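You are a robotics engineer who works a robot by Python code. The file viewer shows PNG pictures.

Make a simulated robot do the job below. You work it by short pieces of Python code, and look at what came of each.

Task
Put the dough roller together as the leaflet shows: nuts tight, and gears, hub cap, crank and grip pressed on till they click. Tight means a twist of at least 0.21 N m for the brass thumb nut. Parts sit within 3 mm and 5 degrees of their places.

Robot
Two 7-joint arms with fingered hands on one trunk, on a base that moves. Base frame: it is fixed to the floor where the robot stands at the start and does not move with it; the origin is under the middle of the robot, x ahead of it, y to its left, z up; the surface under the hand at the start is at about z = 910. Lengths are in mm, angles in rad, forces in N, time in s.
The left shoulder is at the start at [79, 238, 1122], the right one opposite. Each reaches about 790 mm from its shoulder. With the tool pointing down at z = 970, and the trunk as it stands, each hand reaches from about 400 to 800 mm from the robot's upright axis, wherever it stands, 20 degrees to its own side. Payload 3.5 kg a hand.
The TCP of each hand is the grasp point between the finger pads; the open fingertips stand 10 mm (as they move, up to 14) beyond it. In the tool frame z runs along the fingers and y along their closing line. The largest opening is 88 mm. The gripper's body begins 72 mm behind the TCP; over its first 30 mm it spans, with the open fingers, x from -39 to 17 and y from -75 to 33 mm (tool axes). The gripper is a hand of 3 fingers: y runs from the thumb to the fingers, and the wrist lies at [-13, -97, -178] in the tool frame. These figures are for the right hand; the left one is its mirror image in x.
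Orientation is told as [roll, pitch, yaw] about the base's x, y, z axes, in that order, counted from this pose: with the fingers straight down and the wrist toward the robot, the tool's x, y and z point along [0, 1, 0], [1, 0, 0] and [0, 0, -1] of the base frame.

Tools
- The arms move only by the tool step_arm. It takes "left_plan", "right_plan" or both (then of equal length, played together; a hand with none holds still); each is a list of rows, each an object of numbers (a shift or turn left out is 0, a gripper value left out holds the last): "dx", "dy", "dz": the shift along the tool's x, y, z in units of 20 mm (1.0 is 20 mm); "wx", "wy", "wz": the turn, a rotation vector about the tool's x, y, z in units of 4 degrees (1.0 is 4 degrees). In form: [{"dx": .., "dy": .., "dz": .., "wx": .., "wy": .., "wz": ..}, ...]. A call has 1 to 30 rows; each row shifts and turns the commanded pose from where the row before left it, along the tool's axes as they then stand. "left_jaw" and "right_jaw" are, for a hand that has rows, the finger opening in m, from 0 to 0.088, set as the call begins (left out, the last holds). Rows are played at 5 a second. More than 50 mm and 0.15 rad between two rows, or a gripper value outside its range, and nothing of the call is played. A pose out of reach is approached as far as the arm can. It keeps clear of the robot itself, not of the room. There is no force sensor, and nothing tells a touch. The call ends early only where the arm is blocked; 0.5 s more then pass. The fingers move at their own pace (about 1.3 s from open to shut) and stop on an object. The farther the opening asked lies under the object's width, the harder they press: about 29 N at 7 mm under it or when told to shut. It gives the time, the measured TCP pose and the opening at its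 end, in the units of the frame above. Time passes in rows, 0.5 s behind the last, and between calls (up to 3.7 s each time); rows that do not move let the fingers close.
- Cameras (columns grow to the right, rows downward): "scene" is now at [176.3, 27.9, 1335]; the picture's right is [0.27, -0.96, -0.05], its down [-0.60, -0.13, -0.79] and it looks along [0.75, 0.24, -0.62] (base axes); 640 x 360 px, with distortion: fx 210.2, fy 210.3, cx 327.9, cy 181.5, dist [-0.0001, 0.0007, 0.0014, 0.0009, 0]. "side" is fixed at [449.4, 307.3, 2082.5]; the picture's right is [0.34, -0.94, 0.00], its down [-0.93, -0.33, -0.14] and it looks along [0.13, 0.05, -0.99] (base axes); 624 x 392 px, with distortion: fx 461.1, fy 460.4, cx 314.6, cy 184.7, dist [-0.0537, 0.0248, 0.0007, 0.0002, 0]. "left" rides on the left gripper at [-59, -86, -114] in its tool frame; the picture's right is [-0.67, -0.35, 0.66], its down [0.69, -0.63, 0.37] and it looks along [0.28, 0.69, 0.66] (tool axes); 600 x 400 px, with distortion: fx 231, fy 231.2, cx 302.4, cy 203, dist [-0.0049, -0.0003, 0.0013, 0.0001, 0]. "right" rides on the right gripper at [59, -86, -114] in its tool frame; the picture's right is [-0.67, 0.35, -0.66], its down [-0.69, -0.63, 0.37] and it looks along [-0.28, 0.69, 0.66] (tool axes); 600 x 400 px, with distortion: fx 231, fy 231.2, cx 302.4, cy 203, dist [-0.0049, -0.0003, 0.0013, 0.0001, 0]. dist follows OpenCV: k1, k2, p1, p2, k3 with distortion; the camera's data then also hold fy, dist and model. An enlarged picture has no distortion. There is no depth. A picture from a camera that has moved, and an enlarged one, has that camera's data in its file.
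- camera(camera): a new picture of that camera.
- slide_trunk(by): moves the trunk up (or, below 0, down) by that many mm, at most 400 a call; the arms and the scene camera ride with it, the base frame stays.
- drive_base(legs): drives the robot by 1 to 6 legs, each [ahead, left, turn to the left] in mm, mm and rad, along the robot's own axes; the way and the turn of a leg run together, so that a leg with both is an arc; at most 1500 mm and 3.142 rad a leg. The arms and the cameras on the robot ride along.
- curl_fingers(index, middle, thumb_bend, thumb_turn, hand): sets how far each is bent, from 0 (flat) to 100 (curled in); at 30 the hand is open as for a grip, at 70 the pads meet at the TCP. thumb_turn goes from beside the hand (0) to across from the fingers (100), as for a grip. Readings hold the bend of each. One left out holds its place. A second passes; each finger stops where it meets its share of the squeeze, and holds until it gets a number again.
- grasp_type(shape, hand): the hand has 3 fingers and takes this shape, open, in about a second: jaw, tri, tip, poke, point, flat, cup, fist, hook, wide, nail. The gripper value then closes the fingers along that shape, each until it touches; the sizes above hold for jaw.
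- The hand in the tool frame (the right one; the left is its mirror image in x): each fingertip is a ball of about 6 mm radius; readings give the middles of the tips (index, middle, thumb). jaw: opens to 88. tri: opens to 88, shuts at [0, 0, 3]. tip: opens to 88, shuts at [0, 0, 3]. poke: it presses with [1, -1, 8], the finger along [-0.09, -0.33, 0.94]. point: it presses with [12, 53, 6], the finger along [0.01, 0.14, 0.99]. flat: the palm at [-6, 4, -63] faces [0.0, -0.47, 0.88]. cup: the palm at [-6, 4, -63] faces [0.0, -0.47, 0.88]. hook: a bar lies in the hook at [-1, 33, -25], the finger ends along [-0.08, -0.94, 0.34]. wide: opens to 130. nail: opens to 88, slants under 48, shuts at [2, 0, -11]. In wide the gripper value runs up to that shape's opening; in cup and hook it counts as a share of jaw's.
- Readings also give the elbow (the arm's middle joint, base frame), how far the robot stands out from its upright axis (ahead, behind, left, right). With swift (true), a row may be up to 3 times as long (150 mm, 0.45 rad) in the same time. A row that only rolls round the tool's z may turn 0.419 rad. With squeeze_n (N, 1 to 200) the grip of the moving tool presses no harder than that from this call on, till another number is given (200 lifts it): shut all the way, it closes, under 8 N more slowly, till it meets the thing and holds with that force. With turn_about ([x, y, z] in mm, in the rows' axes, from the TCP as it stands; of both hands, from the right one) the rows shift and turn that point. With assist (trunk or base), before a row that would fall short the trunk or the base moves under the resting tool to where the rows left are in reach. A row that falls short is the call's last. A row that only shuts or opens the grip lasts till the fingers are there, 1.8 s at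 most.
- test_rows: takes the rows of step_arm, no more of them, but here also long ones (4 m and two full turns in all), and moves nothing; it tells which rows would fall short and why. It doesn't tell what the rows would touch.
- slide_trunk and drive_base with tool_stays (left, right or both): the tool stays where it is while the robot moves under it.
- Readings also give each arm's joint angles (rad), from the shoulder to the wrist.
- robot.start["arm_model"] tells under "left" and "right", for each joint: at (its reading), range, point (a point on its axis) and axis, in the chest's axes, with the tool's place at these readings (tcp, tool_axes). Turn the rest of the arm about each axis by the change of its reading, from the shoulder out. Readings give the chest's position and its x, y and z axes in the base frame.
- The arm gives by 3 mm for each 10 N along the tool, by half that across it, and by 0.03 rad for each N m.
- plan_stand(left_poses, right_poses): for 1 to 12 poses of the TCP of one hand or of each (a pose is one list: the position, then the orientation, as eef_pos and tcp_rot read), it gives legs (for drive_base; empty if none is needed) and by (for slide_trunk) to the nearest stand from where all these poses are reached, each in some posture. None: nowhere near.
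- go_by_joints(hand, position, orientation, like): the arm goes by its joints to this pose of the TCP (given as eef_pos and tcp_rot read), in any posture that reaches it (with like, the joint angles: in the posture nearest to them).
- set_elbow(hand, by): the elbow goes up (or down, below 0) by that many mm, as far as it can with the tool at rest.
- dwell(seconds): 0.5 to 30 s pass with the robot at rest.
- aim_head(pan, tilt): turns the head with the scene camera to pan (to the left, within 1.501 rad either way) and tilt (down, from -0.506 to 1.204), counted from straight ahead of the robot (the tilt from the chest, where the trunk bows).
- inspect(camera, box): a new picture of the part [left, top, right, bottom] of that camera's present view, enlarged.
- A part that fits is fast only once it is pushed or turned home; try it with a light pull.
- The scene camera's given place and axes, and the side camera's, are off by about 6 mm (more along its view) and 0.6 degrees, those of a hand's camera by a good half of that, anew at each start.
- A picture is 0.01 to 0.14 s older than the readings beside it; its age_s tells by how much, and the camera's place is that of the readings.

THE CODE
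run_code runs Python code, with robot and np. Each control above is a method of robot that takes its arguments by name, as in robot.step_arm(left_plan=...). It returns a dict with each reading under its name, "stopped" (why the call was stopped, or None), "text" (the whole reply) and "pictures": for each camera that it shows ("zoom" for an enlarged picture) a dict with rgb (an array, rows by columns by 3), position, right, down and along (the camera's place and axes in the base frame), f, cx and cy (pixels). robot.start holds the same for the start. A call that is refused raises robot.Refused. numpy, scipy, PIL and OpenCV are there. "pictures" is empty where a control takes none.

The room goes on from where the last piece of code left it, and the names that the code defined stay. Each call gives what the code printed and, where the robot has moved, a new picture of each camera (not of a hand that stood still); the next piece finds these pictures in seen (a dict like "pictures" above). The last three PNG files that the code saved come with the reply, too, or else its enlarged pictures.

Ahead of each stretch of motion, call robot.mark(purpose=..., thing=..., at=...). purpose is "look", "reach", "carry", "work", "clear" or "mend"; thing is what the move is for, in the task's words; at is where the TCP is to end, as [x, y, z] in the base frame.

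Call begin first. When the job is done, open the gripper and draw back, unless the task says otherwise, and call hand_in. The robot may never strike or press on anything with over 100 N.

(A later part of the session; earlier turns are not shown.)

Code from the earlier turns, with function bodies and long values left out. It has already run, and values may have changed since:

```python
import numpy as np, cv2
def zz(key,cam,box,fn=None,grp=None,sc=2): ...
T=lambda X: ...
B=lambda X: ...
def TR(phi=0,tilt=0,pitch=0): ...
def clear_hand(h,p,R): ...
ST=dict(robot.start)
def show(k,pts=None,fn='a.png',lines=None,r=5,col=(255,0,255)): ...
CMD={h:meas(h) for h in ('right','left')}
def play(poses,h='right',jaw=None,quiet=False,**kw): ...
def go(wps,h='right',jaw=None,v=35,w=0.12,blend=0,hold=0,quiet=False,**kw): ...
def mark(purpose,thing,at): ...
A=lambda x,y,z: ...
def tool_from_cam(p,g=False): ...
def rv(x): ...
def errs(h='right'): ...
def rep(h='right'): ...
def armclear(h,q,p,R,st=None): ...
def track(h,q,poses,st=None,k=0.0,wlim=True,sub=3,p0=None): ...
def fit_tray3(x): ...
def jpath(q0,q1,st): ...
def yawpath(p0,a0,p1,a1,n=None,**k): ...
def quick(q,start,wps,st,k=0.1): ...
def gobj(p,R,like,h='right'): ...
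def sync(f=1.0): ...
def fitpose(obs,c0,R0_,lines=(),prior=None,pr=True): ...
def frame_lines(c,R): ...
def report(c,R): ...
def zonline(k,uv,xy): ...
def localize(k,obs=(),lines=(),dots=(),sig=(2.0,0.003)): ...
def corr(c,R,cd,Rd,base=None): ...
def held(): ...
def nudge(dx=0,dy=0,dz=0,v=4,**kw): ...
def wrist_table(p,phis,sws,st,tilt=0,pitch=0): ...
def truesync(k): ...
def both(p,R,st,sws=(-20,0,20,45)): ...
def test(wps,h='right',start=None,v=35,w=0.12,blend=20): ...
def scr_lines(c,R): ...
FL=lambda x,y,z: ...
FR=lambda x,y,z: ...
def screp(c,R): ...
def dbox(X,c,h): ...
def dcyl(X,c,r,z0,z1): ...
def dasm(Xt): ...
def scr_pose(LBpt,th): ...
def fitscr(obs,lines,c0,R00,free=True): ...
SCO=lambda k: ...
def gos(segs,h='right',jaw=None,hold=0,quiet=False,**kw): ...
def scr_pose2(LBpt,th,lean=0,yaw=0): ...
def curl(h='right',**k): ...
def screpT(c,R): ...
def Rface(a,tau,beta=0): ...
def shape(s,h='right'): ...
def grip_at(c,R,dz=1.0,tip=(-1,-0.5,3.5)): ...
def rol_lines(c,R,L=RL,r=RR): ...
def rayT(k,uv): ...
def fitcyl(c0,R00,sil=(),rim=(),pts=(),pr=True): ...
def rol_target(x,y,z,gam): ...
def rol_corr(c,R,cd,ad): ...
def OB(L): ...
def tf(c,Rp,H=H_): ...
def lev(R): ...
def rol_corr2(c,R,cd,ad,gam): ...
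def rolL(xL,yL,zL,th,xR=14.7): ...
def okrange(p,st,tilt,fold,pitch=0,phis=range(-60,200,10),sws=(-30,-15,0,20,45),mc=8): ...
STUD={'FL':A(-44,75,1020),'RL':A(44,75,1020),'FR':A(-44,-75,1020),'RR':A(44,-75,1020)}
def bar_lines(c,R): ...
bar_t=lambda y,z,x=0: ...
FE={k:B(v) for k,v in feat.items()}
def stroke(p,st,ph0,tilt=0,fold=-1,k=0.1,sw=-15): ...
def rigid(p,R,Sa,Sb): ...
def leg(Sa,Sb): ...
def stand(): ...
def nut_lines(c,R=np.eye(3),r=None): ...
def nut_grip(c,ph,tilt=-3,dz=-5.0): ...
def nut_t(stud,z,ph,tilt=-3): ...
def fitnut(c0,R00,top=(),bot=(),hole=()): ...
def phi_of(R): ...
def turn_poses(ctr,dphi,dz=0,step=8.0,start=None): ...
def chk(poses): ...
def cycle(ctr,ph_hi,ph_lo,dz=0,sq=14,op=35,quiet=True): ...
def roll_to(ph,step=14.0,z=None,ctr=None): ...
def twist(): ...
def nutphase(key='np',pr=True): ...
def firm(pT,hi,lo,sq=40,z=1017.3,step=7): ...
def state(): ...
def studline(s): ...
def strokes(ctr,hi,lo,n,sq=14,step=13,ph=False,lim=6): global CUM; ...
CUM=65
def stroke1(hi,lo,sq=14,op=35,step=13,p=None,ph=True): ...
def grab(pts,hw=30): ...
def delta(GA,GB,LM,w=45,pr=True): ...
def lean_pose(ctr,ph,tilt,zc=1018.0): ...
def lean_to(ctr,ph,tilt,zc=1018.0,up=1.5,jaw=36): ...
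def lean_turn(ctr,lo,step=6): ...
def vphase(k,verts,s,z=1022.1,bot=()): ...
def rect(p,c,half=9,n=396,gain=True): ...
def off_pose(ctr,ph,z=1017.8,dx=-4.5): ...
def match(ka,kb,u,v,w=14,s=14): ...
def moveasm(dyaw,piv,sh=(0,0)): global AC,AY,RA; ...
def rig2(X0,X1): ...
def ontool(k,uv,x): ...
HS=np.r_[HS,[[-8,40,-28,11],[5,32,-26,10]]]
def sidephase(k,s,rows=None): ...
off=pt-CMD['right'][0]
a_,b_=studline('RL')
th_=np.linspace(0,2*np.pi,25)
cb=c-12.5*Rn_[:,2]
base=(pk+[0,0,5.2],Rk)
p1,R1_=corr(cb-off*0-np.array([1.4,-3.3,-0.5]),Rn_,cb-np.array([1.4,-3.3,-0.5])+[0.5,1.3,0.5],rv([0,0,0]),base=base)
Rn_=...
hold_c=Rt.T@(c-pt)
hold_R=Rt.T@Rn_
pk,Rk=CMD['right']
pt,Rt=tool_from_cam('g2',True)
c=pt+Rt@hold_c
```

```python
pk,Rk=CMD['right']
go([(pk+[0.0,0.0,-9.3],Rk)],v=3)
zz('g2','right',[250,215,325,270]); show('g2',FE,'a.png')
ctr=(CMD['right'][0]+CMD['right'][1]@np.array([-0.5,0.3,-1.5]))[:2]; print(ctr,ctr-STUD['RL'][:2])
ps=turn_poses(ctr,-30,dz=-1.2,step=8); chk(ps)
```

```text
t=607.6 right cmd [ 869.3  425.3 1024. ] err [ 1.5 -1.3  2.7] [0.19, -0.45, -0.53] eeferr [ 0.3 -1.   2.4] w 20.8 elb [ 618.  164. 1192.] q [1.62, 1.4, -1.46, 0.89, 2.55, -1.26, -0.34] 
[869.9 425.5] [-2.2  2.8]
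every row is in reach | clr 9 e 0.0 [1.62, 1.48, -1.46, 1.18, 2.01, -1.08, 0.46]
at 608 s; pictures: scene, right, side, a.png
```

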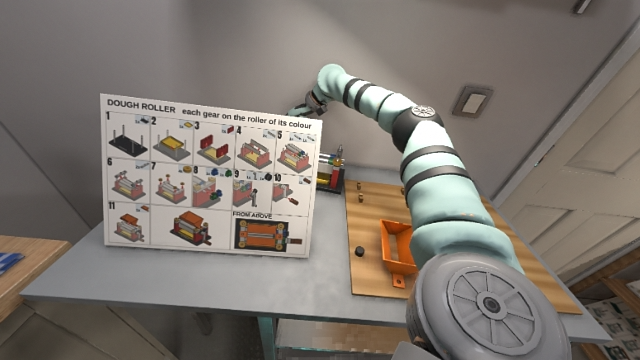

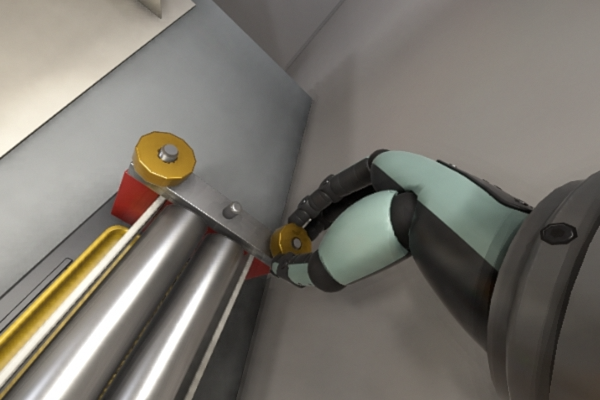

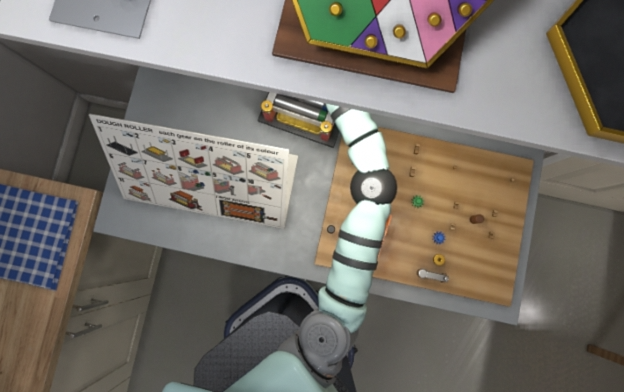

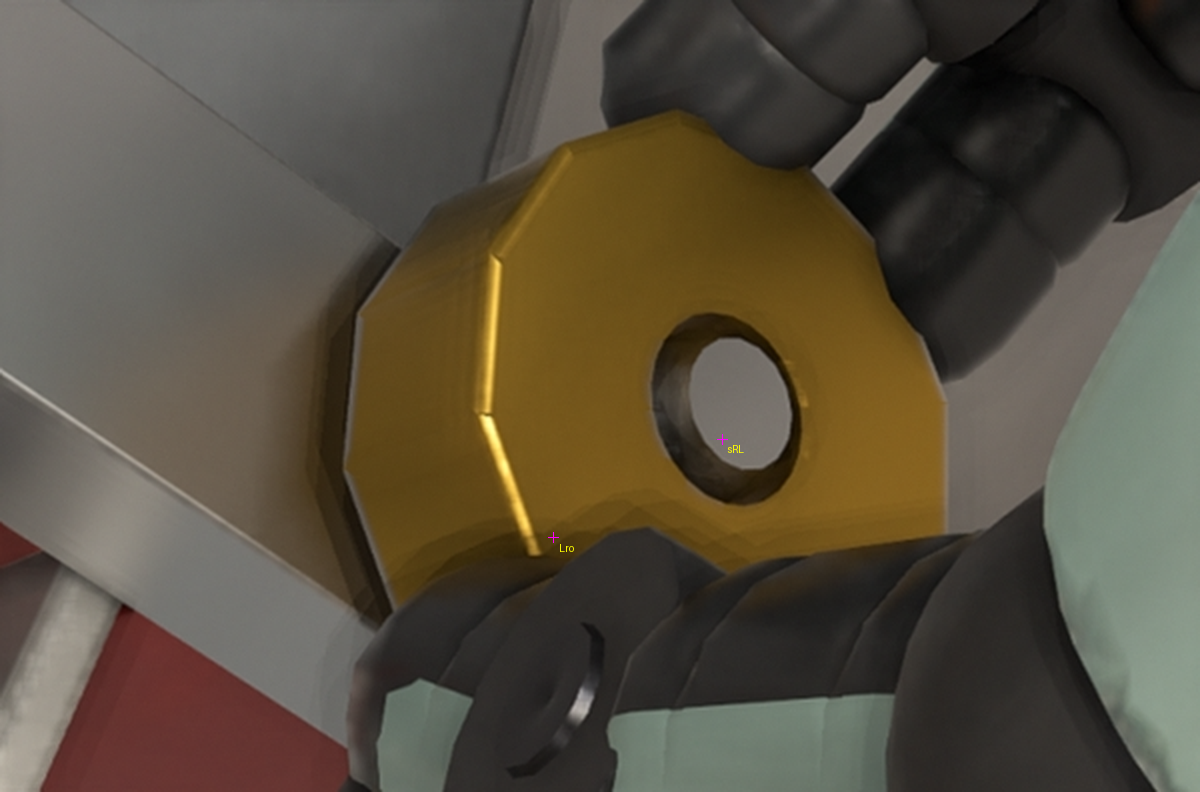

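```python
ctr=STUD['RL'][:2]+np.array([-1.9,2.2])
ps=turn_poses(ctr,-32,dz=-1.0,step=8)
mark('work','brass nut (rear left)',ps[-1][0])
nutphase()
play(ps,squeeze_n=14,quiet=True); state()
p_=np.r_[ctr,1022.5]; cur=phi_of(CMD['right'][1])
ps=[CMD['right'],(p_,TR(cur+6,0))]+[(p_,TR(a,0)) for a in (cur+20,76)]
chk(ps); play(ps,jaw=33,quiet=True); state()
shape('tip')
```

```text
nut: world phase 25.1 tool phase 10.7 in tool [-2.   2.   0.8] med res 2.2
20.8 [[5.8, 16.4, 3.3], [-8.6, 16.7, 2.9], [-1.9, -16.2, 2.1]] tw 4.4 err tool [-1.5 -0.1 -3.8] [ 0.5 -0.7 -1. ] -0.73
   nut: world phase 28.8 tool phase 16.8 in tool [-2.6  2.7  0.3] med res 2.1
every row is in reach | clr 7 e 0.0 [1.51, 1.36, -1.27, 0.84, 2.49, -1.33, -0.34]
33.9 [[5.9, 22.8, 3.3], [-9.4, 22.5, 3.0], [-0.7, -24.3, 1.9]] tw 1.2 err tool [-0.9 -1.6 -0.9] [-0.1  0.1 -0.6] -0.45
   nut: world phase 28.2 tool phase 12.7 in tool [-1.6  2.4 -2.7] med res 1.5
612.0 tip [32.0, 92.0, 34.0, 98.0] [[0.9, 48.3, 2.2], [-7.4, -3.6, -37.9], [0.1, -50.4, 0.5]] 76.2 None
at 612 s; pictures: scene, right, left, side, 1244_zoom.png, 1247_zoom.png, 1251_zoom.png
```

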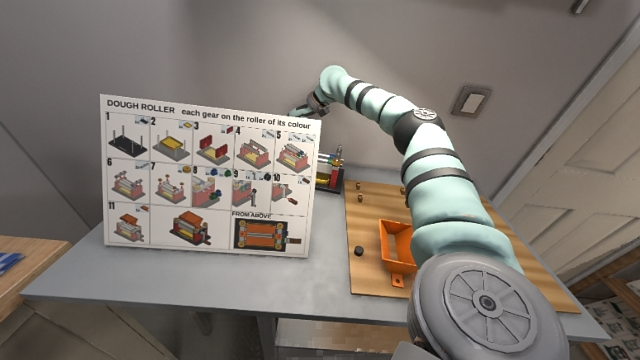

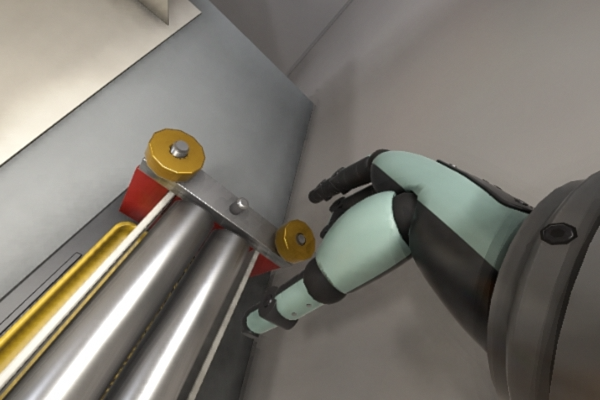

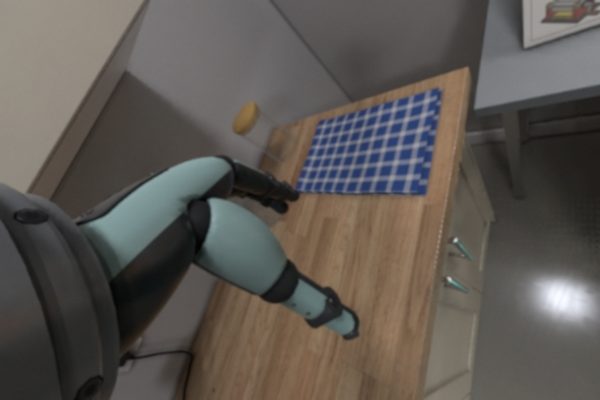

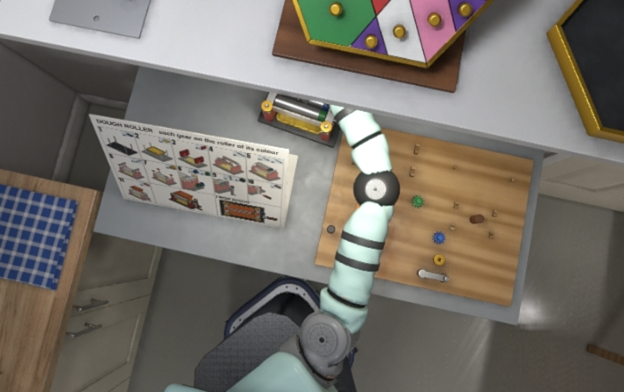

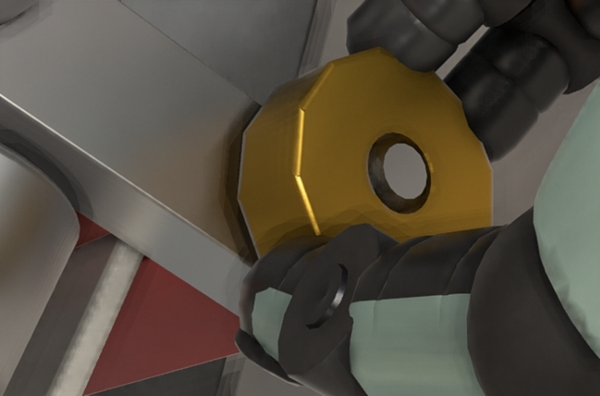

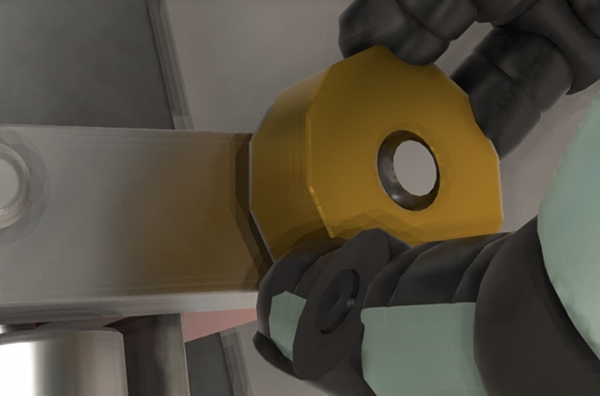

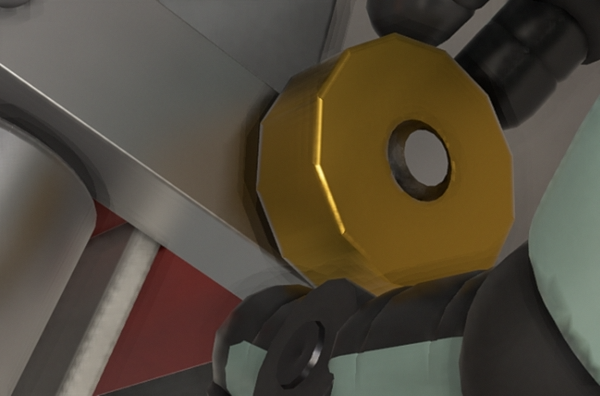

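```python
HSJ=HS.copy(); HST=np.r_[HS[:-2],[[-8,27,-32,11],[2,32,-26,10]]]; HS=HST
ctr=STUD['RL'][:2]+np.array([-1.0,2.0]); p_=np.r_[ctr,1022.0]
q=np.array(ST['right_joint angles']); out=[]
for ph in range(76,-41,-6):
    Q,E=track('right',q,[(p_,TR(ph,0))],k=0.1); q=Q[-1]; out.append(f"{ph}:{round(armclear('right',q,p_,TR(ph,0)))}"+('!' if E[0]>0.01 else ''))
print(' '.join(out))
def twist():
    t=np.array(ST['right_fingertips'])
    if ST['right_shape']=='tip': f=t[0]-t[2]; return round(float(np.degrees(np.arctan2(f[0]-0.5,f[1]))),1)
    f=(t[0]+t[1])/2-t[2]; return round(float(np.degrees(np.arctan2(f[0]+2.0,f[1]))),1)
play([(p_,TR(76,0))]*5,jaw=14,squeeze_n=10,quiet=True); state()
zz('k','right',[280,120,480,260]); show('k',None,'a.png')
```

```text
76:11 70:12 64:11 58:10 52:9 46:9 40:8 34:8 28:9 22:9 16:10 10:10 4:10 -2:10 -8:10 -14:9 -20:2 -26:-3 -32:-8 -38:-17
27.4 [[0.0, 18.0, 3.6], [-6.9, -3.4, -42.0], [-0.7, -18.3, 2.5]] tw 0.3 err tool [-0.7 -2.1 -1.9] [ 0.4 -0.1 -0.6] -0.45
   nut: world phase 23.4 tool phase 7.9 in tool [-1.4  1.8 -2.4] med res 1.4
at 615 s; pictures: scene, right, left, side, a.png
```

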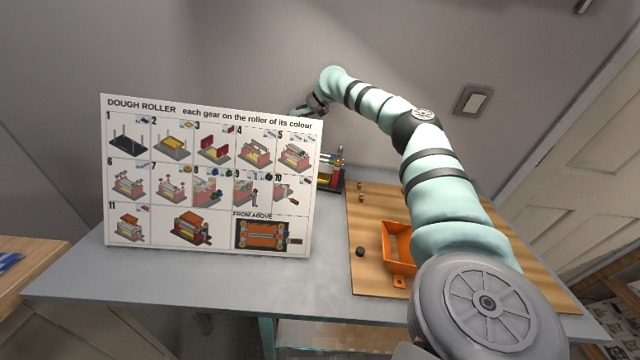

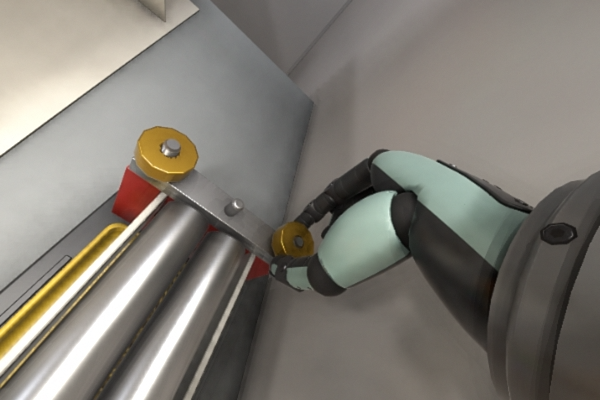

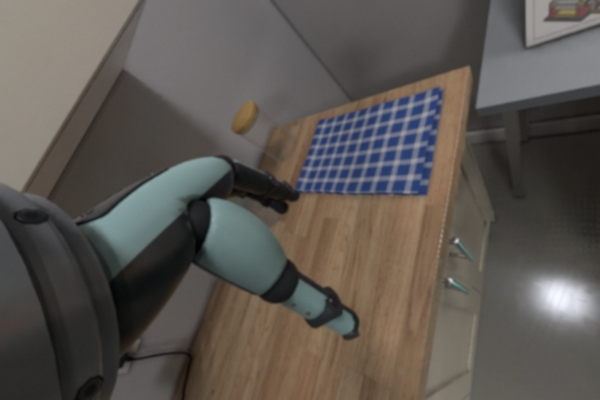

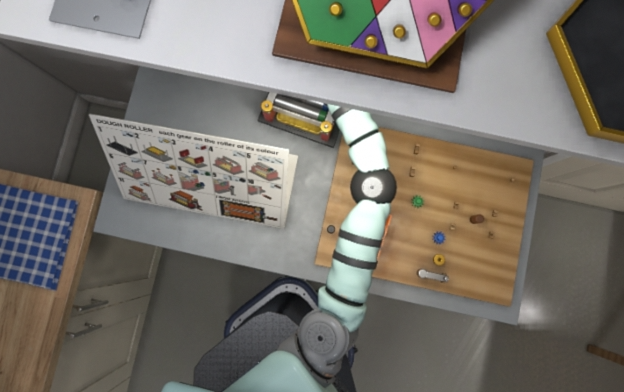

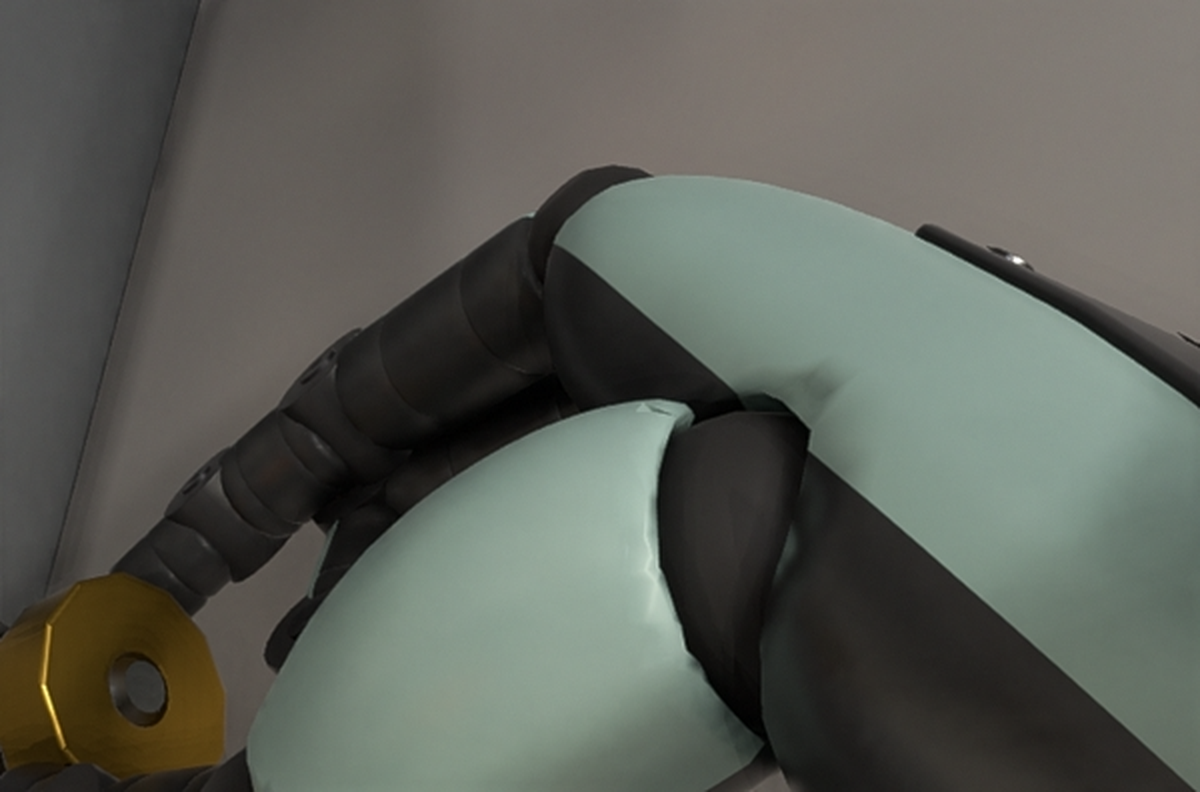

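```python
def stroke1(hi,lo,sq=14,op=35,step=13,p=None,ph=True,cl=10):
    ps=roll_to(hi,18)
    if p is not None:   # shift on the first row of the way back
        cur=phi_of(CMD['right'][1]); d=7 if abs(CMD['right'][1][2,2])>np.cos(np.radians(4.5)) else 5
        ps=[(np.array(p,float),TR(cur+d,0))]; n=int(np.ceil((hi-cur-d)/18+0.5)); s=np.cumsum([1]*(n-1)+[0.5]); ps+=[(np.array(p,float),TR(cur+d+(hi-cur-d)*t/s[-1],0)) for t in s]
    play([CMD['right']]+ps,jaw=op,quiet=True)
    play([CMD['right']]*2+roll_to(lo,step),jaw=cl,squeeze_n=sq,quiet=True)
    e=errs(); print(round(ST['t'],1),ST['right_gripper_width'],ST['right_fingertips'],'tw',twist(),e[0],np.round(e[1],1))
    if ph: nutphase()
def strokes(ctr,hi,lo,n,sq=14,step=13,ph=False,lim=6,op=35,cl=10,z0=1022.3):
    global CUM
    for i in range(n):
        z=z0-min(1,CUM/1200)*3.6
        stroke1(hi,lo,sq=sq,step=step,p=np.array([ctr[0],ctr[1],z]),ph=ph,op=op,cl=cl); CUM+=hi-lo-2
        if abs(twist())>lim: print('twist!'); break
    print('cum',CUM)
ps=[(CMD['right'][0]-[0,0,0.8],TR(70,0))]; ps+=[(ps[0][0],TR(a,0)) for a in np.linspace(70,-9,8)[1:]]
chk(ps); play(ps,quiet=True); state(); print(ST['right_joint angles'],T(ST['right_elbow']))
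```

```text
every row is in reach | clr 8 e 0.0 [1.74, 1.34, -1.57, 1.22, 1.7, -1.58, 1.81]
23.5 [[0.2, 17.1, 2.9], [-7.5, -1.9, -49.2], [0.6, -18.0, 2.1]] tw -1.5 err tool [-3.   1.8 -1.8] [-0.  -0.4 -0.3] -0.31
   nut: world phase 0.8 tool phase 10.1 in tool [ 0.1  1.4 -2.1] med res 4.4
[1.977, 1.332, -1.955, 1.237, 1.799, -1.429, 1.798] [ 605.3  190.5 1238.6]
at 618 s; pictures: scene, right, side, 1262_zoom.png
```

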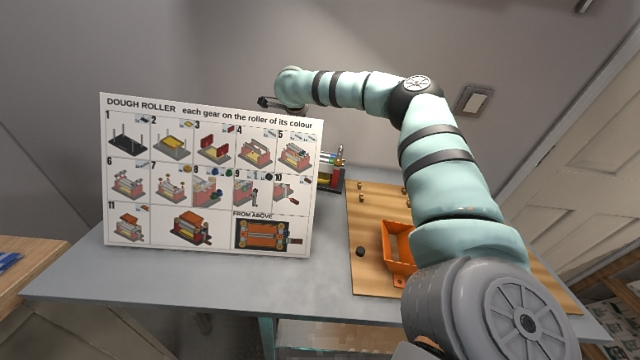

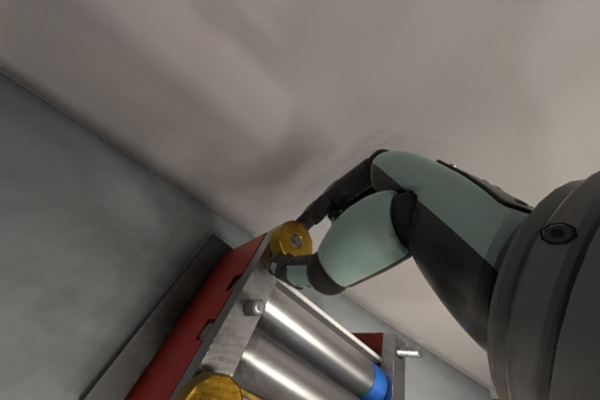

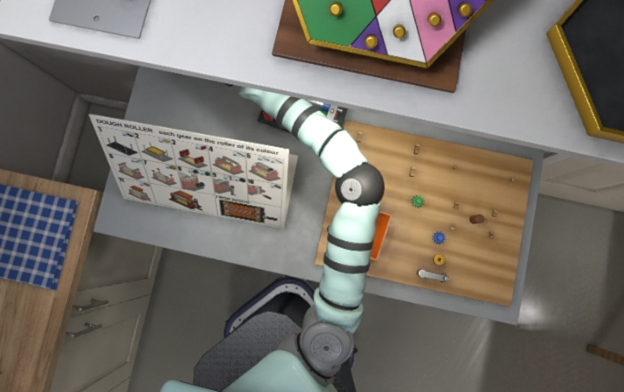

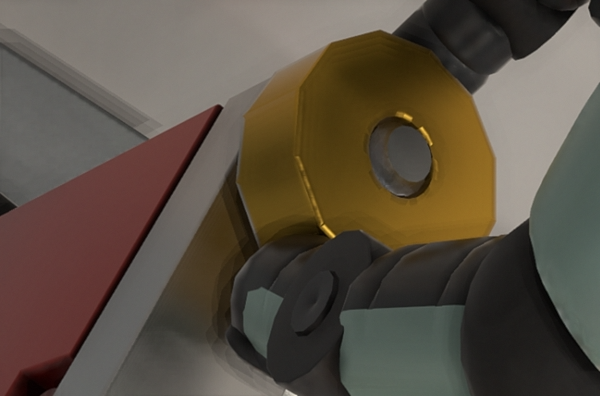

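```python
CUM=110
ctr=STUD['RL'][:2]+np.array([-1.2,1.2])
strokes(ctr,76,-9,3,sq=10,op=36,cl=14,z0=1021.5,ph=True); print(ST['right_joint angles'],T(ST['right_elbow']))
```

```text
623.5 20.2 [[1.0, 16.1, 4.2], [-6.8, -2.3, -49.1], [1.9, -17.0, 2.0]] tw -2.4 [ 1.6 -2.6  0.5] [-0.3 -0.2 -0.8]
   nut: world phase 4.9 tool phase 14.8 in tool [ 1.8  1.7 -3.1] med res 1.9
629.2 25.6 [[1.1, 17.0, 2.5], [-6.5, -1.5, -48.5], [0.6, -17.9, 2.1]] tw 0.0 [ 1.2 -1.4  0.4] [-0.  -0.4 -0.6]
   nut: world phase 12.2 tool phase 21.8 in tool [ 0.8  1.7 -3.1] med res 1.7
634.7 23.2 [[0.7, 18.4, 3.7], [-7.2, -2.0, -49.4], [2.4, -17.2, 2.4]] tw -3.5 [ 0.1 -2.3  2. ] [ 0.  -0.4 -0.9]
   nut: world phase 14.2 tool phase 24.1 in tool [ 1.   1.9 -2.7] med res 2.6
cum 359
[1.96, 1.34, -1.92, 1.244, 1.789, -1.45, 1.813] [ 608.1  189.4 1237.5]
at 635 s; pictures: scene, side, 1267_zoom.png, 1271_zoom.png, 1275_zoom.png
```

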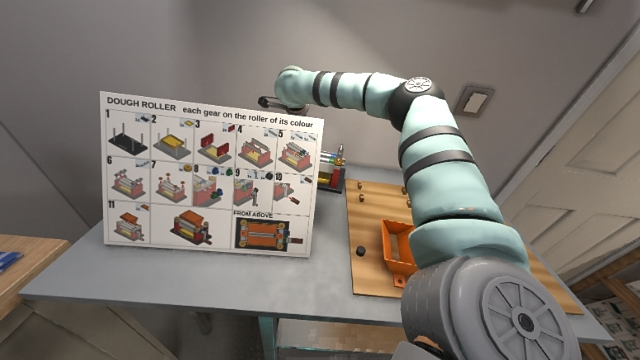

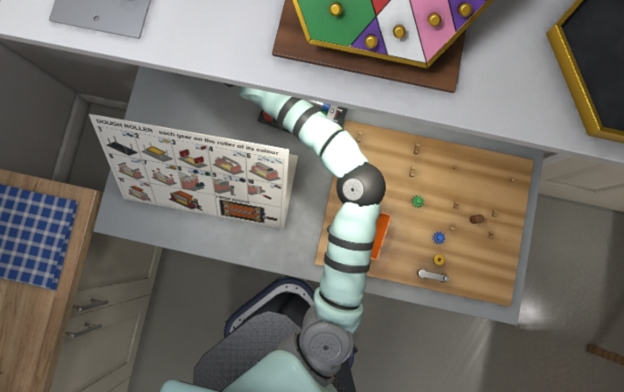

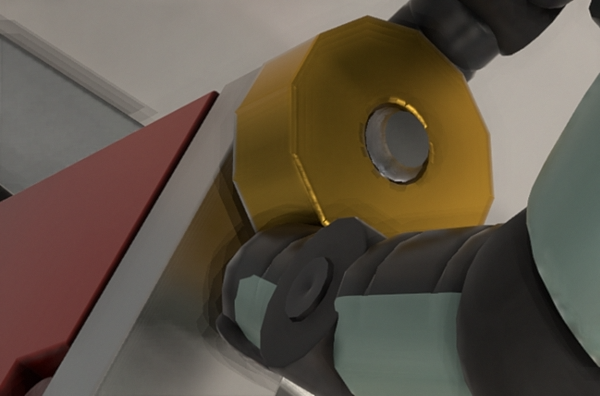

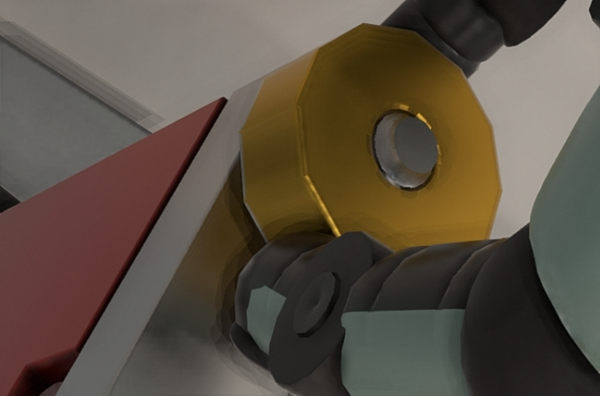

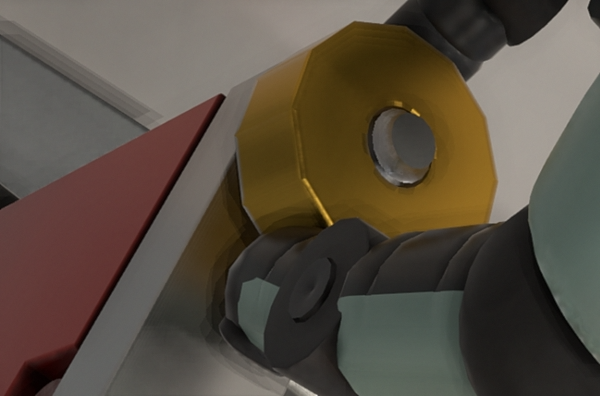

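```python
ctr=STUD['RL'][:2]+np.array([-1.2,1.6])
strokes(ctr,76,-9,10,sq=10,op=36,cl=14,z0=1021.5,ph=False,lim=8); state()
```

```text
640.3 24.2 [[-0.1, 17.9, 2.7], [-7.5, -2.1, -47.9], [0.7, -18.3, 1.5]] tw -2.1 [ 0.5 -2.8  2.6] [-0.  -0.5 -0.6]
645.8 24.9 [[1.1, 17.6, 3.4], [-7.0, -2.2, -48.9], [0.0, -18.0, 2.3]] tw 1.0 [ 1.4 -2.7  0.9] [-0.  -0.3 -0.6]
651.6 24.4 [[-0.1, 16.7, 2.4], [-7.0, -2.4, -49.4], [1.4, -16.9, 2.6]] tw -3.4 [ 2.8 -2.1  2.7] [-0.  -0.2 -0.7]
657.4 27.4 [[0.1, 17.6, 2.9], [-7.1, -2.8, -47.3], [1.0, -18.8, 2.6]] tw -2.2 [ 2.1 -4.4  2.7] [ 0.1 -0.3 -0.5]
663.2 25.4 [[0.5, 17.9, 3.5], [-6.9, -1.9, -47.6], [-0.4, -18.1, 2.4]] tw 0.6 [ 1.  -2.5  2. ] [ 0.2 -0.1 -0.7]
668.9 25.8 [[1.5, 16.4, 3.5], [-6.5, -2.2, -49.7], [0.5, -17.8, 2.3]] tw 0.8 [ 1.5 -0.9  1. ] [-0.4 -0.4 -0.9]
674.7 21.8 [[0.9, 16.5, 4.2], [-7.3, -1.6, -48.1], [-0.4, -18.0, 3.2]] tw 1.3 [ 2.  -3.9  1.5] [ 0.1 -0.5 -0.8]
680.7 22.8 [[0.9, 17.3, 3.3], [-6.9, -0.7, -48.8], [0.4, -17.7, 3.1]] tw 0.0 [ 2.2 -2.9  2.4] [-0.3 -0.1 -0.5]
686.3 23.1 [[1.2, 17.4, 3.6], [-7.4, -2.6, -48.9], [0.0, -17.0, 2.2]] tw 1.2 [ 1.8 -2.5  0.6] [ 0.1 -0.4 -0.4]
691.9 24.6 [[1.3, 17.7, 3.0], [-6.7, -1.7, -48.8], [1.4, -17.3, 2.6]] tw -1.0 [ 1.6 -3.5  2. ] [ 0.  -0.5 -0.3]
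cum 1189
24.6 [[1.3, 17.7, 3.0], [-6.7, -1.7, -48.8], [1.4, -17.3, 2.6]] tw -1.0 err tool [-3.2  2.2 -2. ] [ 0.  -0.5 -0.3] -0.36
   nut: world phase 12.7 tool phase 22.0 in tool [ 0.8  1.9 -2.1] med res 2.0
at 692 s; pictures: scene, side, 1307_zoom.png
```

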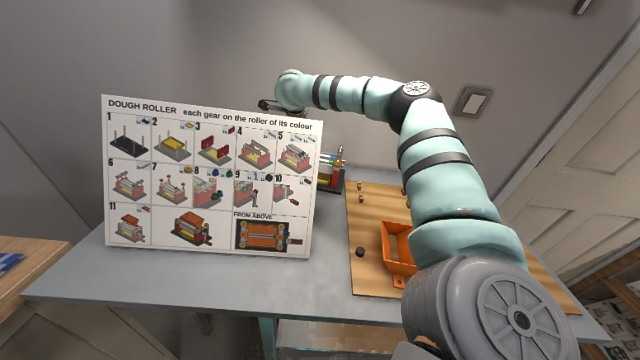

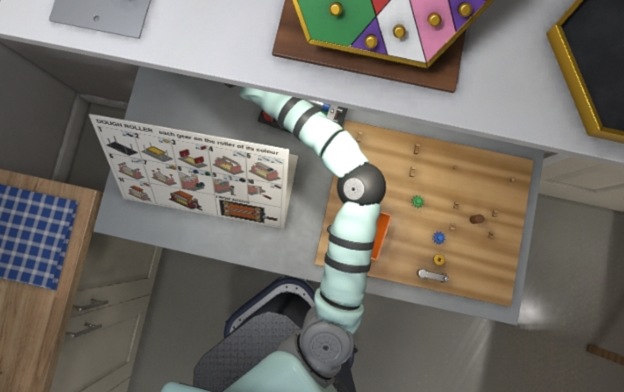

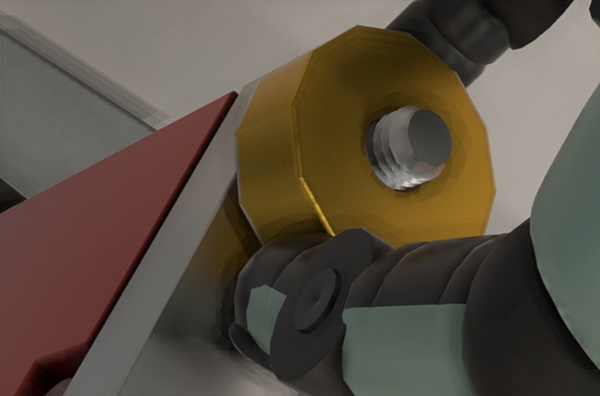

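```python
strokes(ctr,76,-9,2,sq=12,op=36,cl=14,z0=1021.3,ph=True,lim=7)
```

```text
697.5 24.5 [[0.6, 16.5, 3.4], [-7.0, -2.4, -49.1], [1.9, -17.1, 1.3]] tw -3.1 [ 1.3 -2.   3.5] [ 0.1 -0.6 -0.8]
   nut: world phase 17.4 tool phase 27.1 in tool [-0.3  1.5 -1.7] med res 4.6
704.5 21.3 [[0.7, 16.6, 3.3], [-7.4, -2.1, -49.9], [-0.5, -18.3, 1.3]] tw 1.1 [ 2.3 -2.3  1. ] [ 0.  -0.4 -0.5]
   nut: world phase 12.9 tool phase 22.5 in tool [ 0.9  0.9 -1.5] med res 3.6
cum 1355
at 705 s; pictures: scene, right, side, 1312_zoom.png, 1316_zoom.png
```

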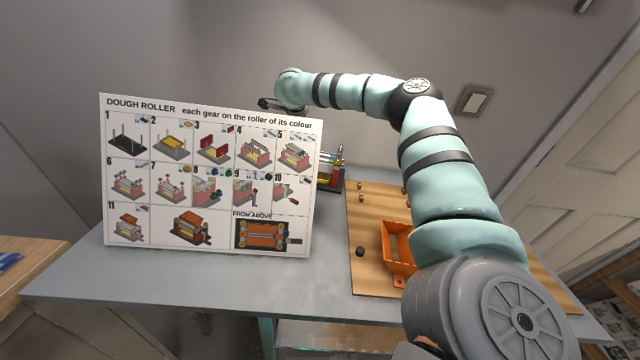

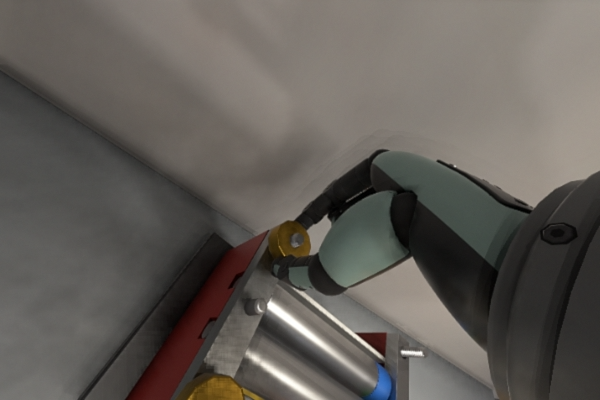

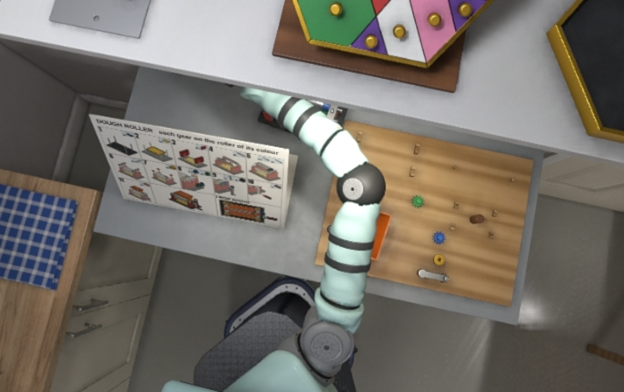

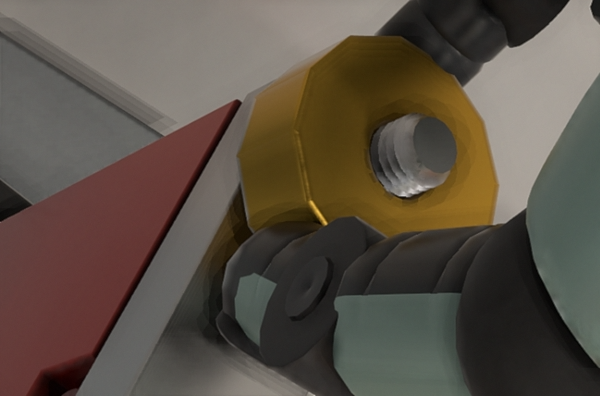

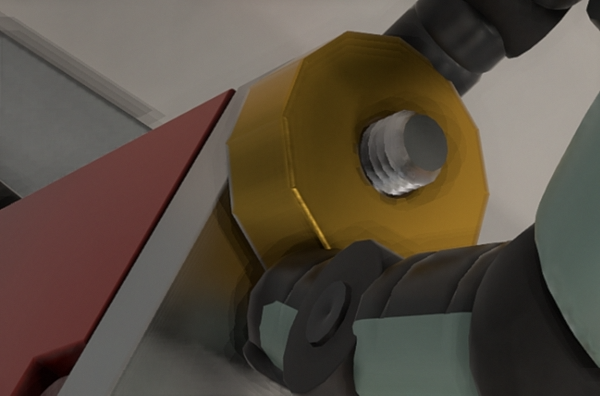

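```python
LM=[(421,354,1027.6),(258,307,1019.6),(215,233,927.6),(383,334,997.6),(270,230,997.6),(229,250,927.6),(210,322,994),(385,378,1003),(352,334,997.6),(238,378,1022),(302,239,1027.6)]
GA=grab(LM); eA=errs(); ph0=nutphase()
play([CMD['right']]*2,jaw=36,quiet=True)
GB=grab(LM); delta(GA,GB,LM,w=35); print(eA,errs()); nutphase()
```

```text
nut: world phase 13.1 tool phase 22.6 in tool [ 0.9  0.9 -1.6] med res 3.5
shift(tool) [-0.05, -1.15, -0.46] rot(tool) [-0.03, -0.08, 0.21] yaw -0.208 sd [0.04, 0.07, 0.12, 0.04, 0.06, 0.03] res [0.2, 0.2, 0.5, -0.0, -0.7, -0.1, 0.5, 0.4, 0.3, -0.5, -0.1, -0.2, 0.2, -0.6, 0.5, -0.1, -1.1, -0.4, 0.0, 0.1, -1.4, 2.5]
(array([ 2.3, -2.3,  1. ]), array([ 0. , -0.4, -0.5])) (array([-0. , -2.2,  3.2]), array([-0. , -0.2, -0.5]))
   nut: world phase 14.1 tool phase 23.6 in tool [ 1.   2.  -1.2] med res 1.3
at 706 s; pictures: scene, right, side, 1340_zoom.png, 1341_zoom.png, 1343_zoom.png
```

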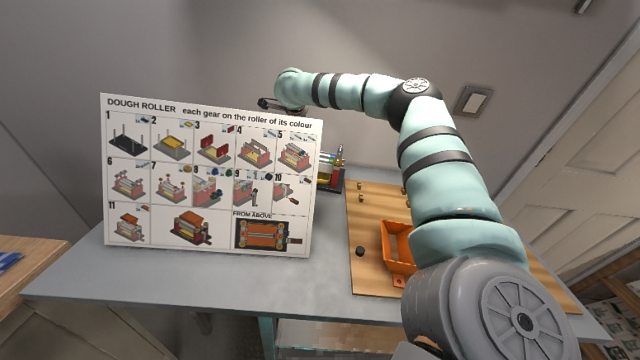

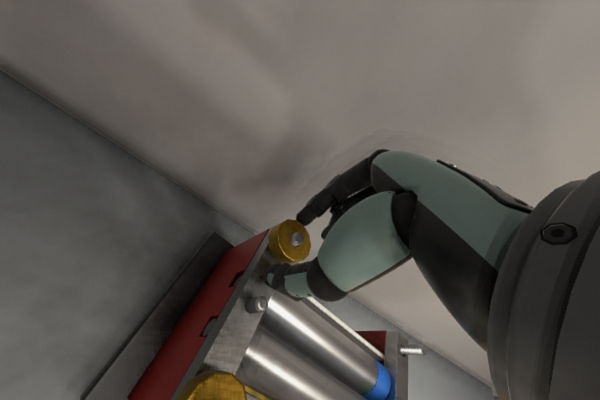

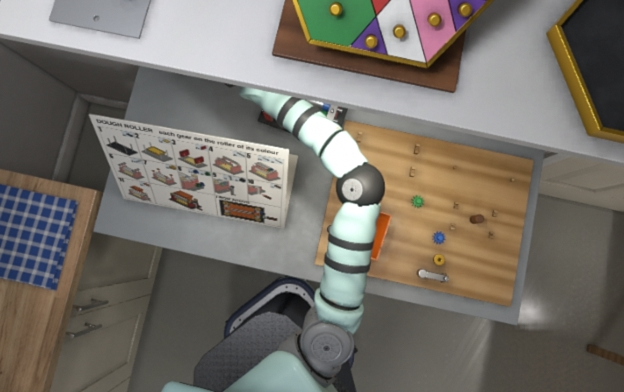

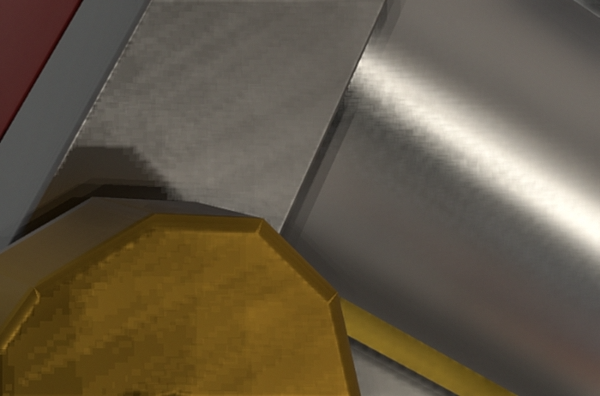

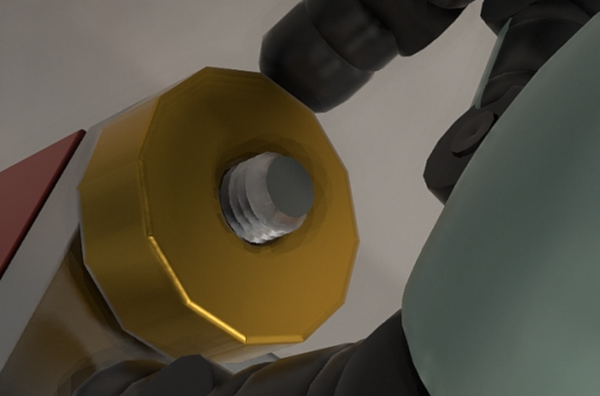

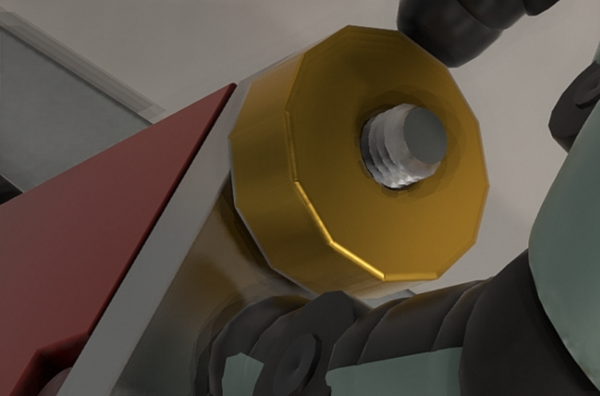

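```python
def firm2(ctr,hi,lo,sq,z,cl=5,op=36,step=6):
    cur=phi_of(CMD['right'][1]); p=np.r_[ctr[:2],z]
    ps=[(p,TR(cur+7,0))]; n=max(1,int(np.ceil((hi-cur-7)/18+0.5))); s=np.cumsum([1]*(n-1)+[0.5]); ps+=[(p,TR(cur+7+(hi-cur-7)*t/s[-1],0)) for t in s]
    play(ps,jaw=op,quiet=True)
    play([CMD['right']]*3,jaw=cl,squeeze_n=sq,quiet=True); state()
    play(roll_to(lo,step),quiet=True); state()
ctr=STUD['RL'][:2]+np.array([-0.6,1.8])
firm2(ctr,74,50,22,1017.0)
```

```text
17.7 [[-0.4, 15.6, 3.2], [-7.0, -3.4, -46.7], [-0.2, -16.3, 3.3]] tw -1.3 err tool [ 0.6 -0.9 -1.7] [ 0.2  0.1 -0.2] -0.11
   nut: world phase 12.9 tool phase 29.1 in tool [-2.3  1.1 -2.8] med res 5.1
17.0 [[-0.4, 15.6, 3.2], [-7.7, -2.0, -50.3], [-4.3, -16.8, 2.5]] tw 6.0 err tool [-0.   1.  -1.7] [ 0.1 -0.3 -0.1] -0.12
   nut: world phase 12.2 tool phase 22.3 in tool [-2.2  1.3 -2.9] med res 2.4
at 711 s; pictures: scene, right, side, 1348_zoom.png, 1351_zoom.png
```

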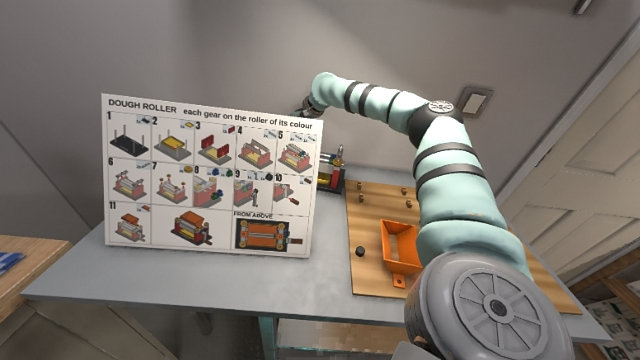

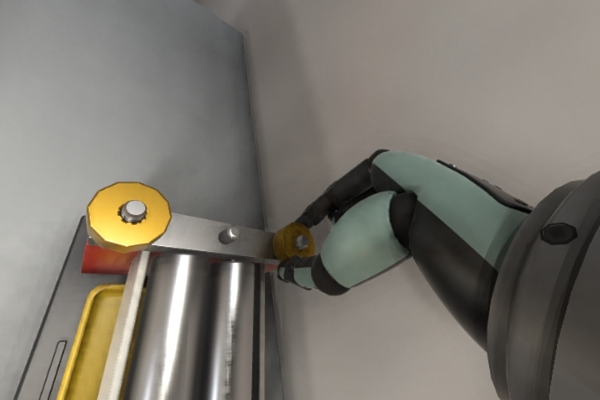

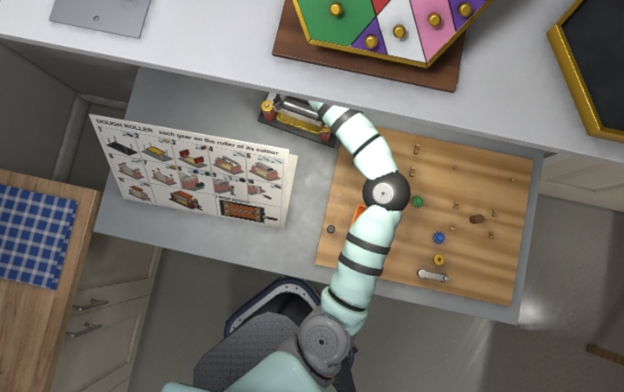

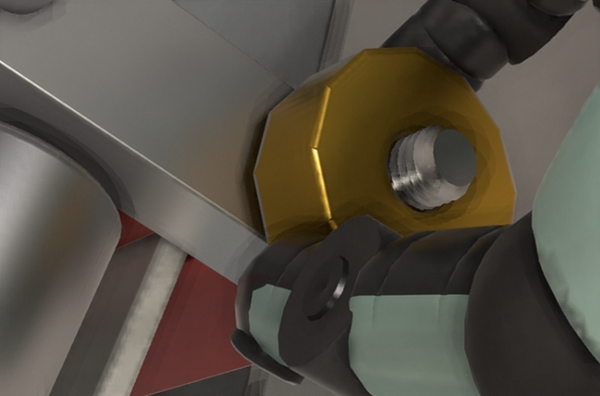

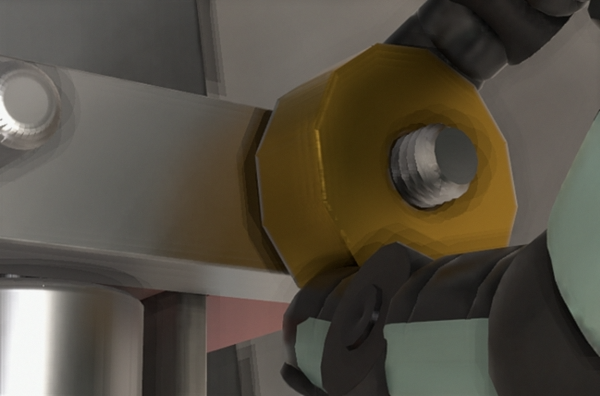

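```python
play(roll_to(26,6),quiet=True); state()
```

```text
17.3 [[-0.4, 15.6, 3.2], [-7.7, -2.0, -50.3], [-4.9, -16.1, 2.0]] tw 7.2 err tool [-2.   1.4 -1.1] [ 0.2 -0.6  0.1] 0.1
   nut: world phase 25.3 tool phase 29.2 in tool [-0.9  1.  -3. ] med res 1.8
at 712 s; pictures: scene, right, side, 1355_zoom.png
```

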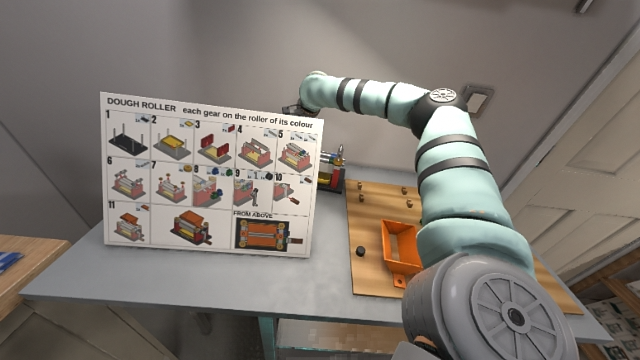

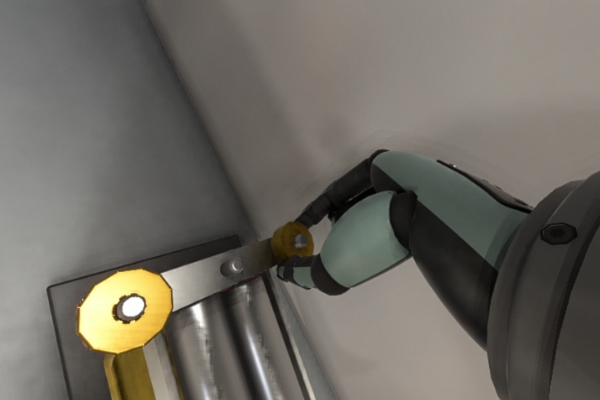

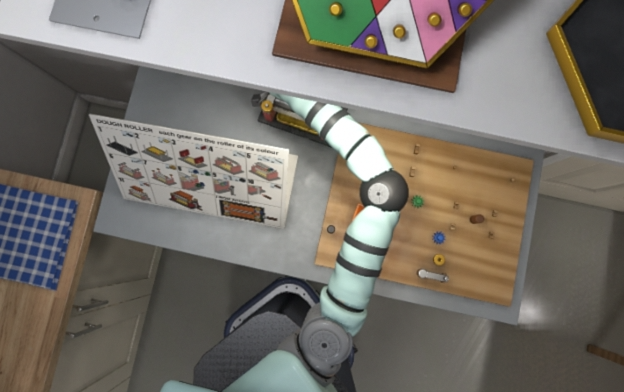

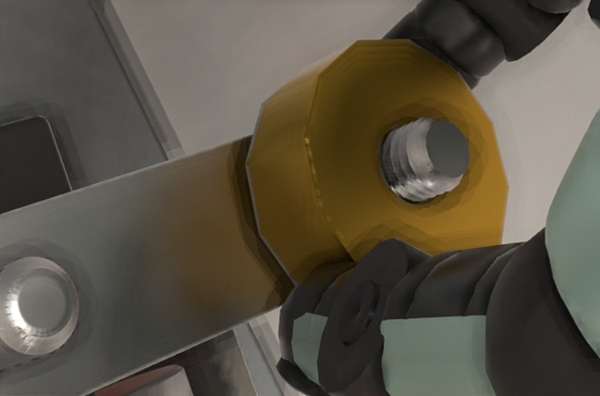

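```python
play(roll_to(8,6),quiet=True); state()
play(roll_to(-9,6),quiet=True); state()
```

```text
16.0 [[0.2, 12.7, 3.2], [-7.7, -2.0, -50.3], [-1.2, -13.2, 2.3]] tw 2.0 err tool [-9.2  1.3  0.3] [-0.3 -0.3 -0.4] -0.35
   nut: world phase 25.2 tool phase 17.7 in tool [ 8.2  0.8 -3.4] med res 16.7
13.7 [[1.1, 7.7, 2.1], [-7.7, -2.0, -50.3], [-7.4, -3.5, -2.3]] tw 35.5 err tool [-12.4   6.4  -1.3] [-0.5 -0.4 -0.9] -0.94
   nut: world phase 24.6 tool phase 4.5 in tool [ 2.2 15.1 24.8] med res 36.1
at 714 s; pictures: scene, right, left, side, 1359_zoom.png, 1362_zoom.png
```

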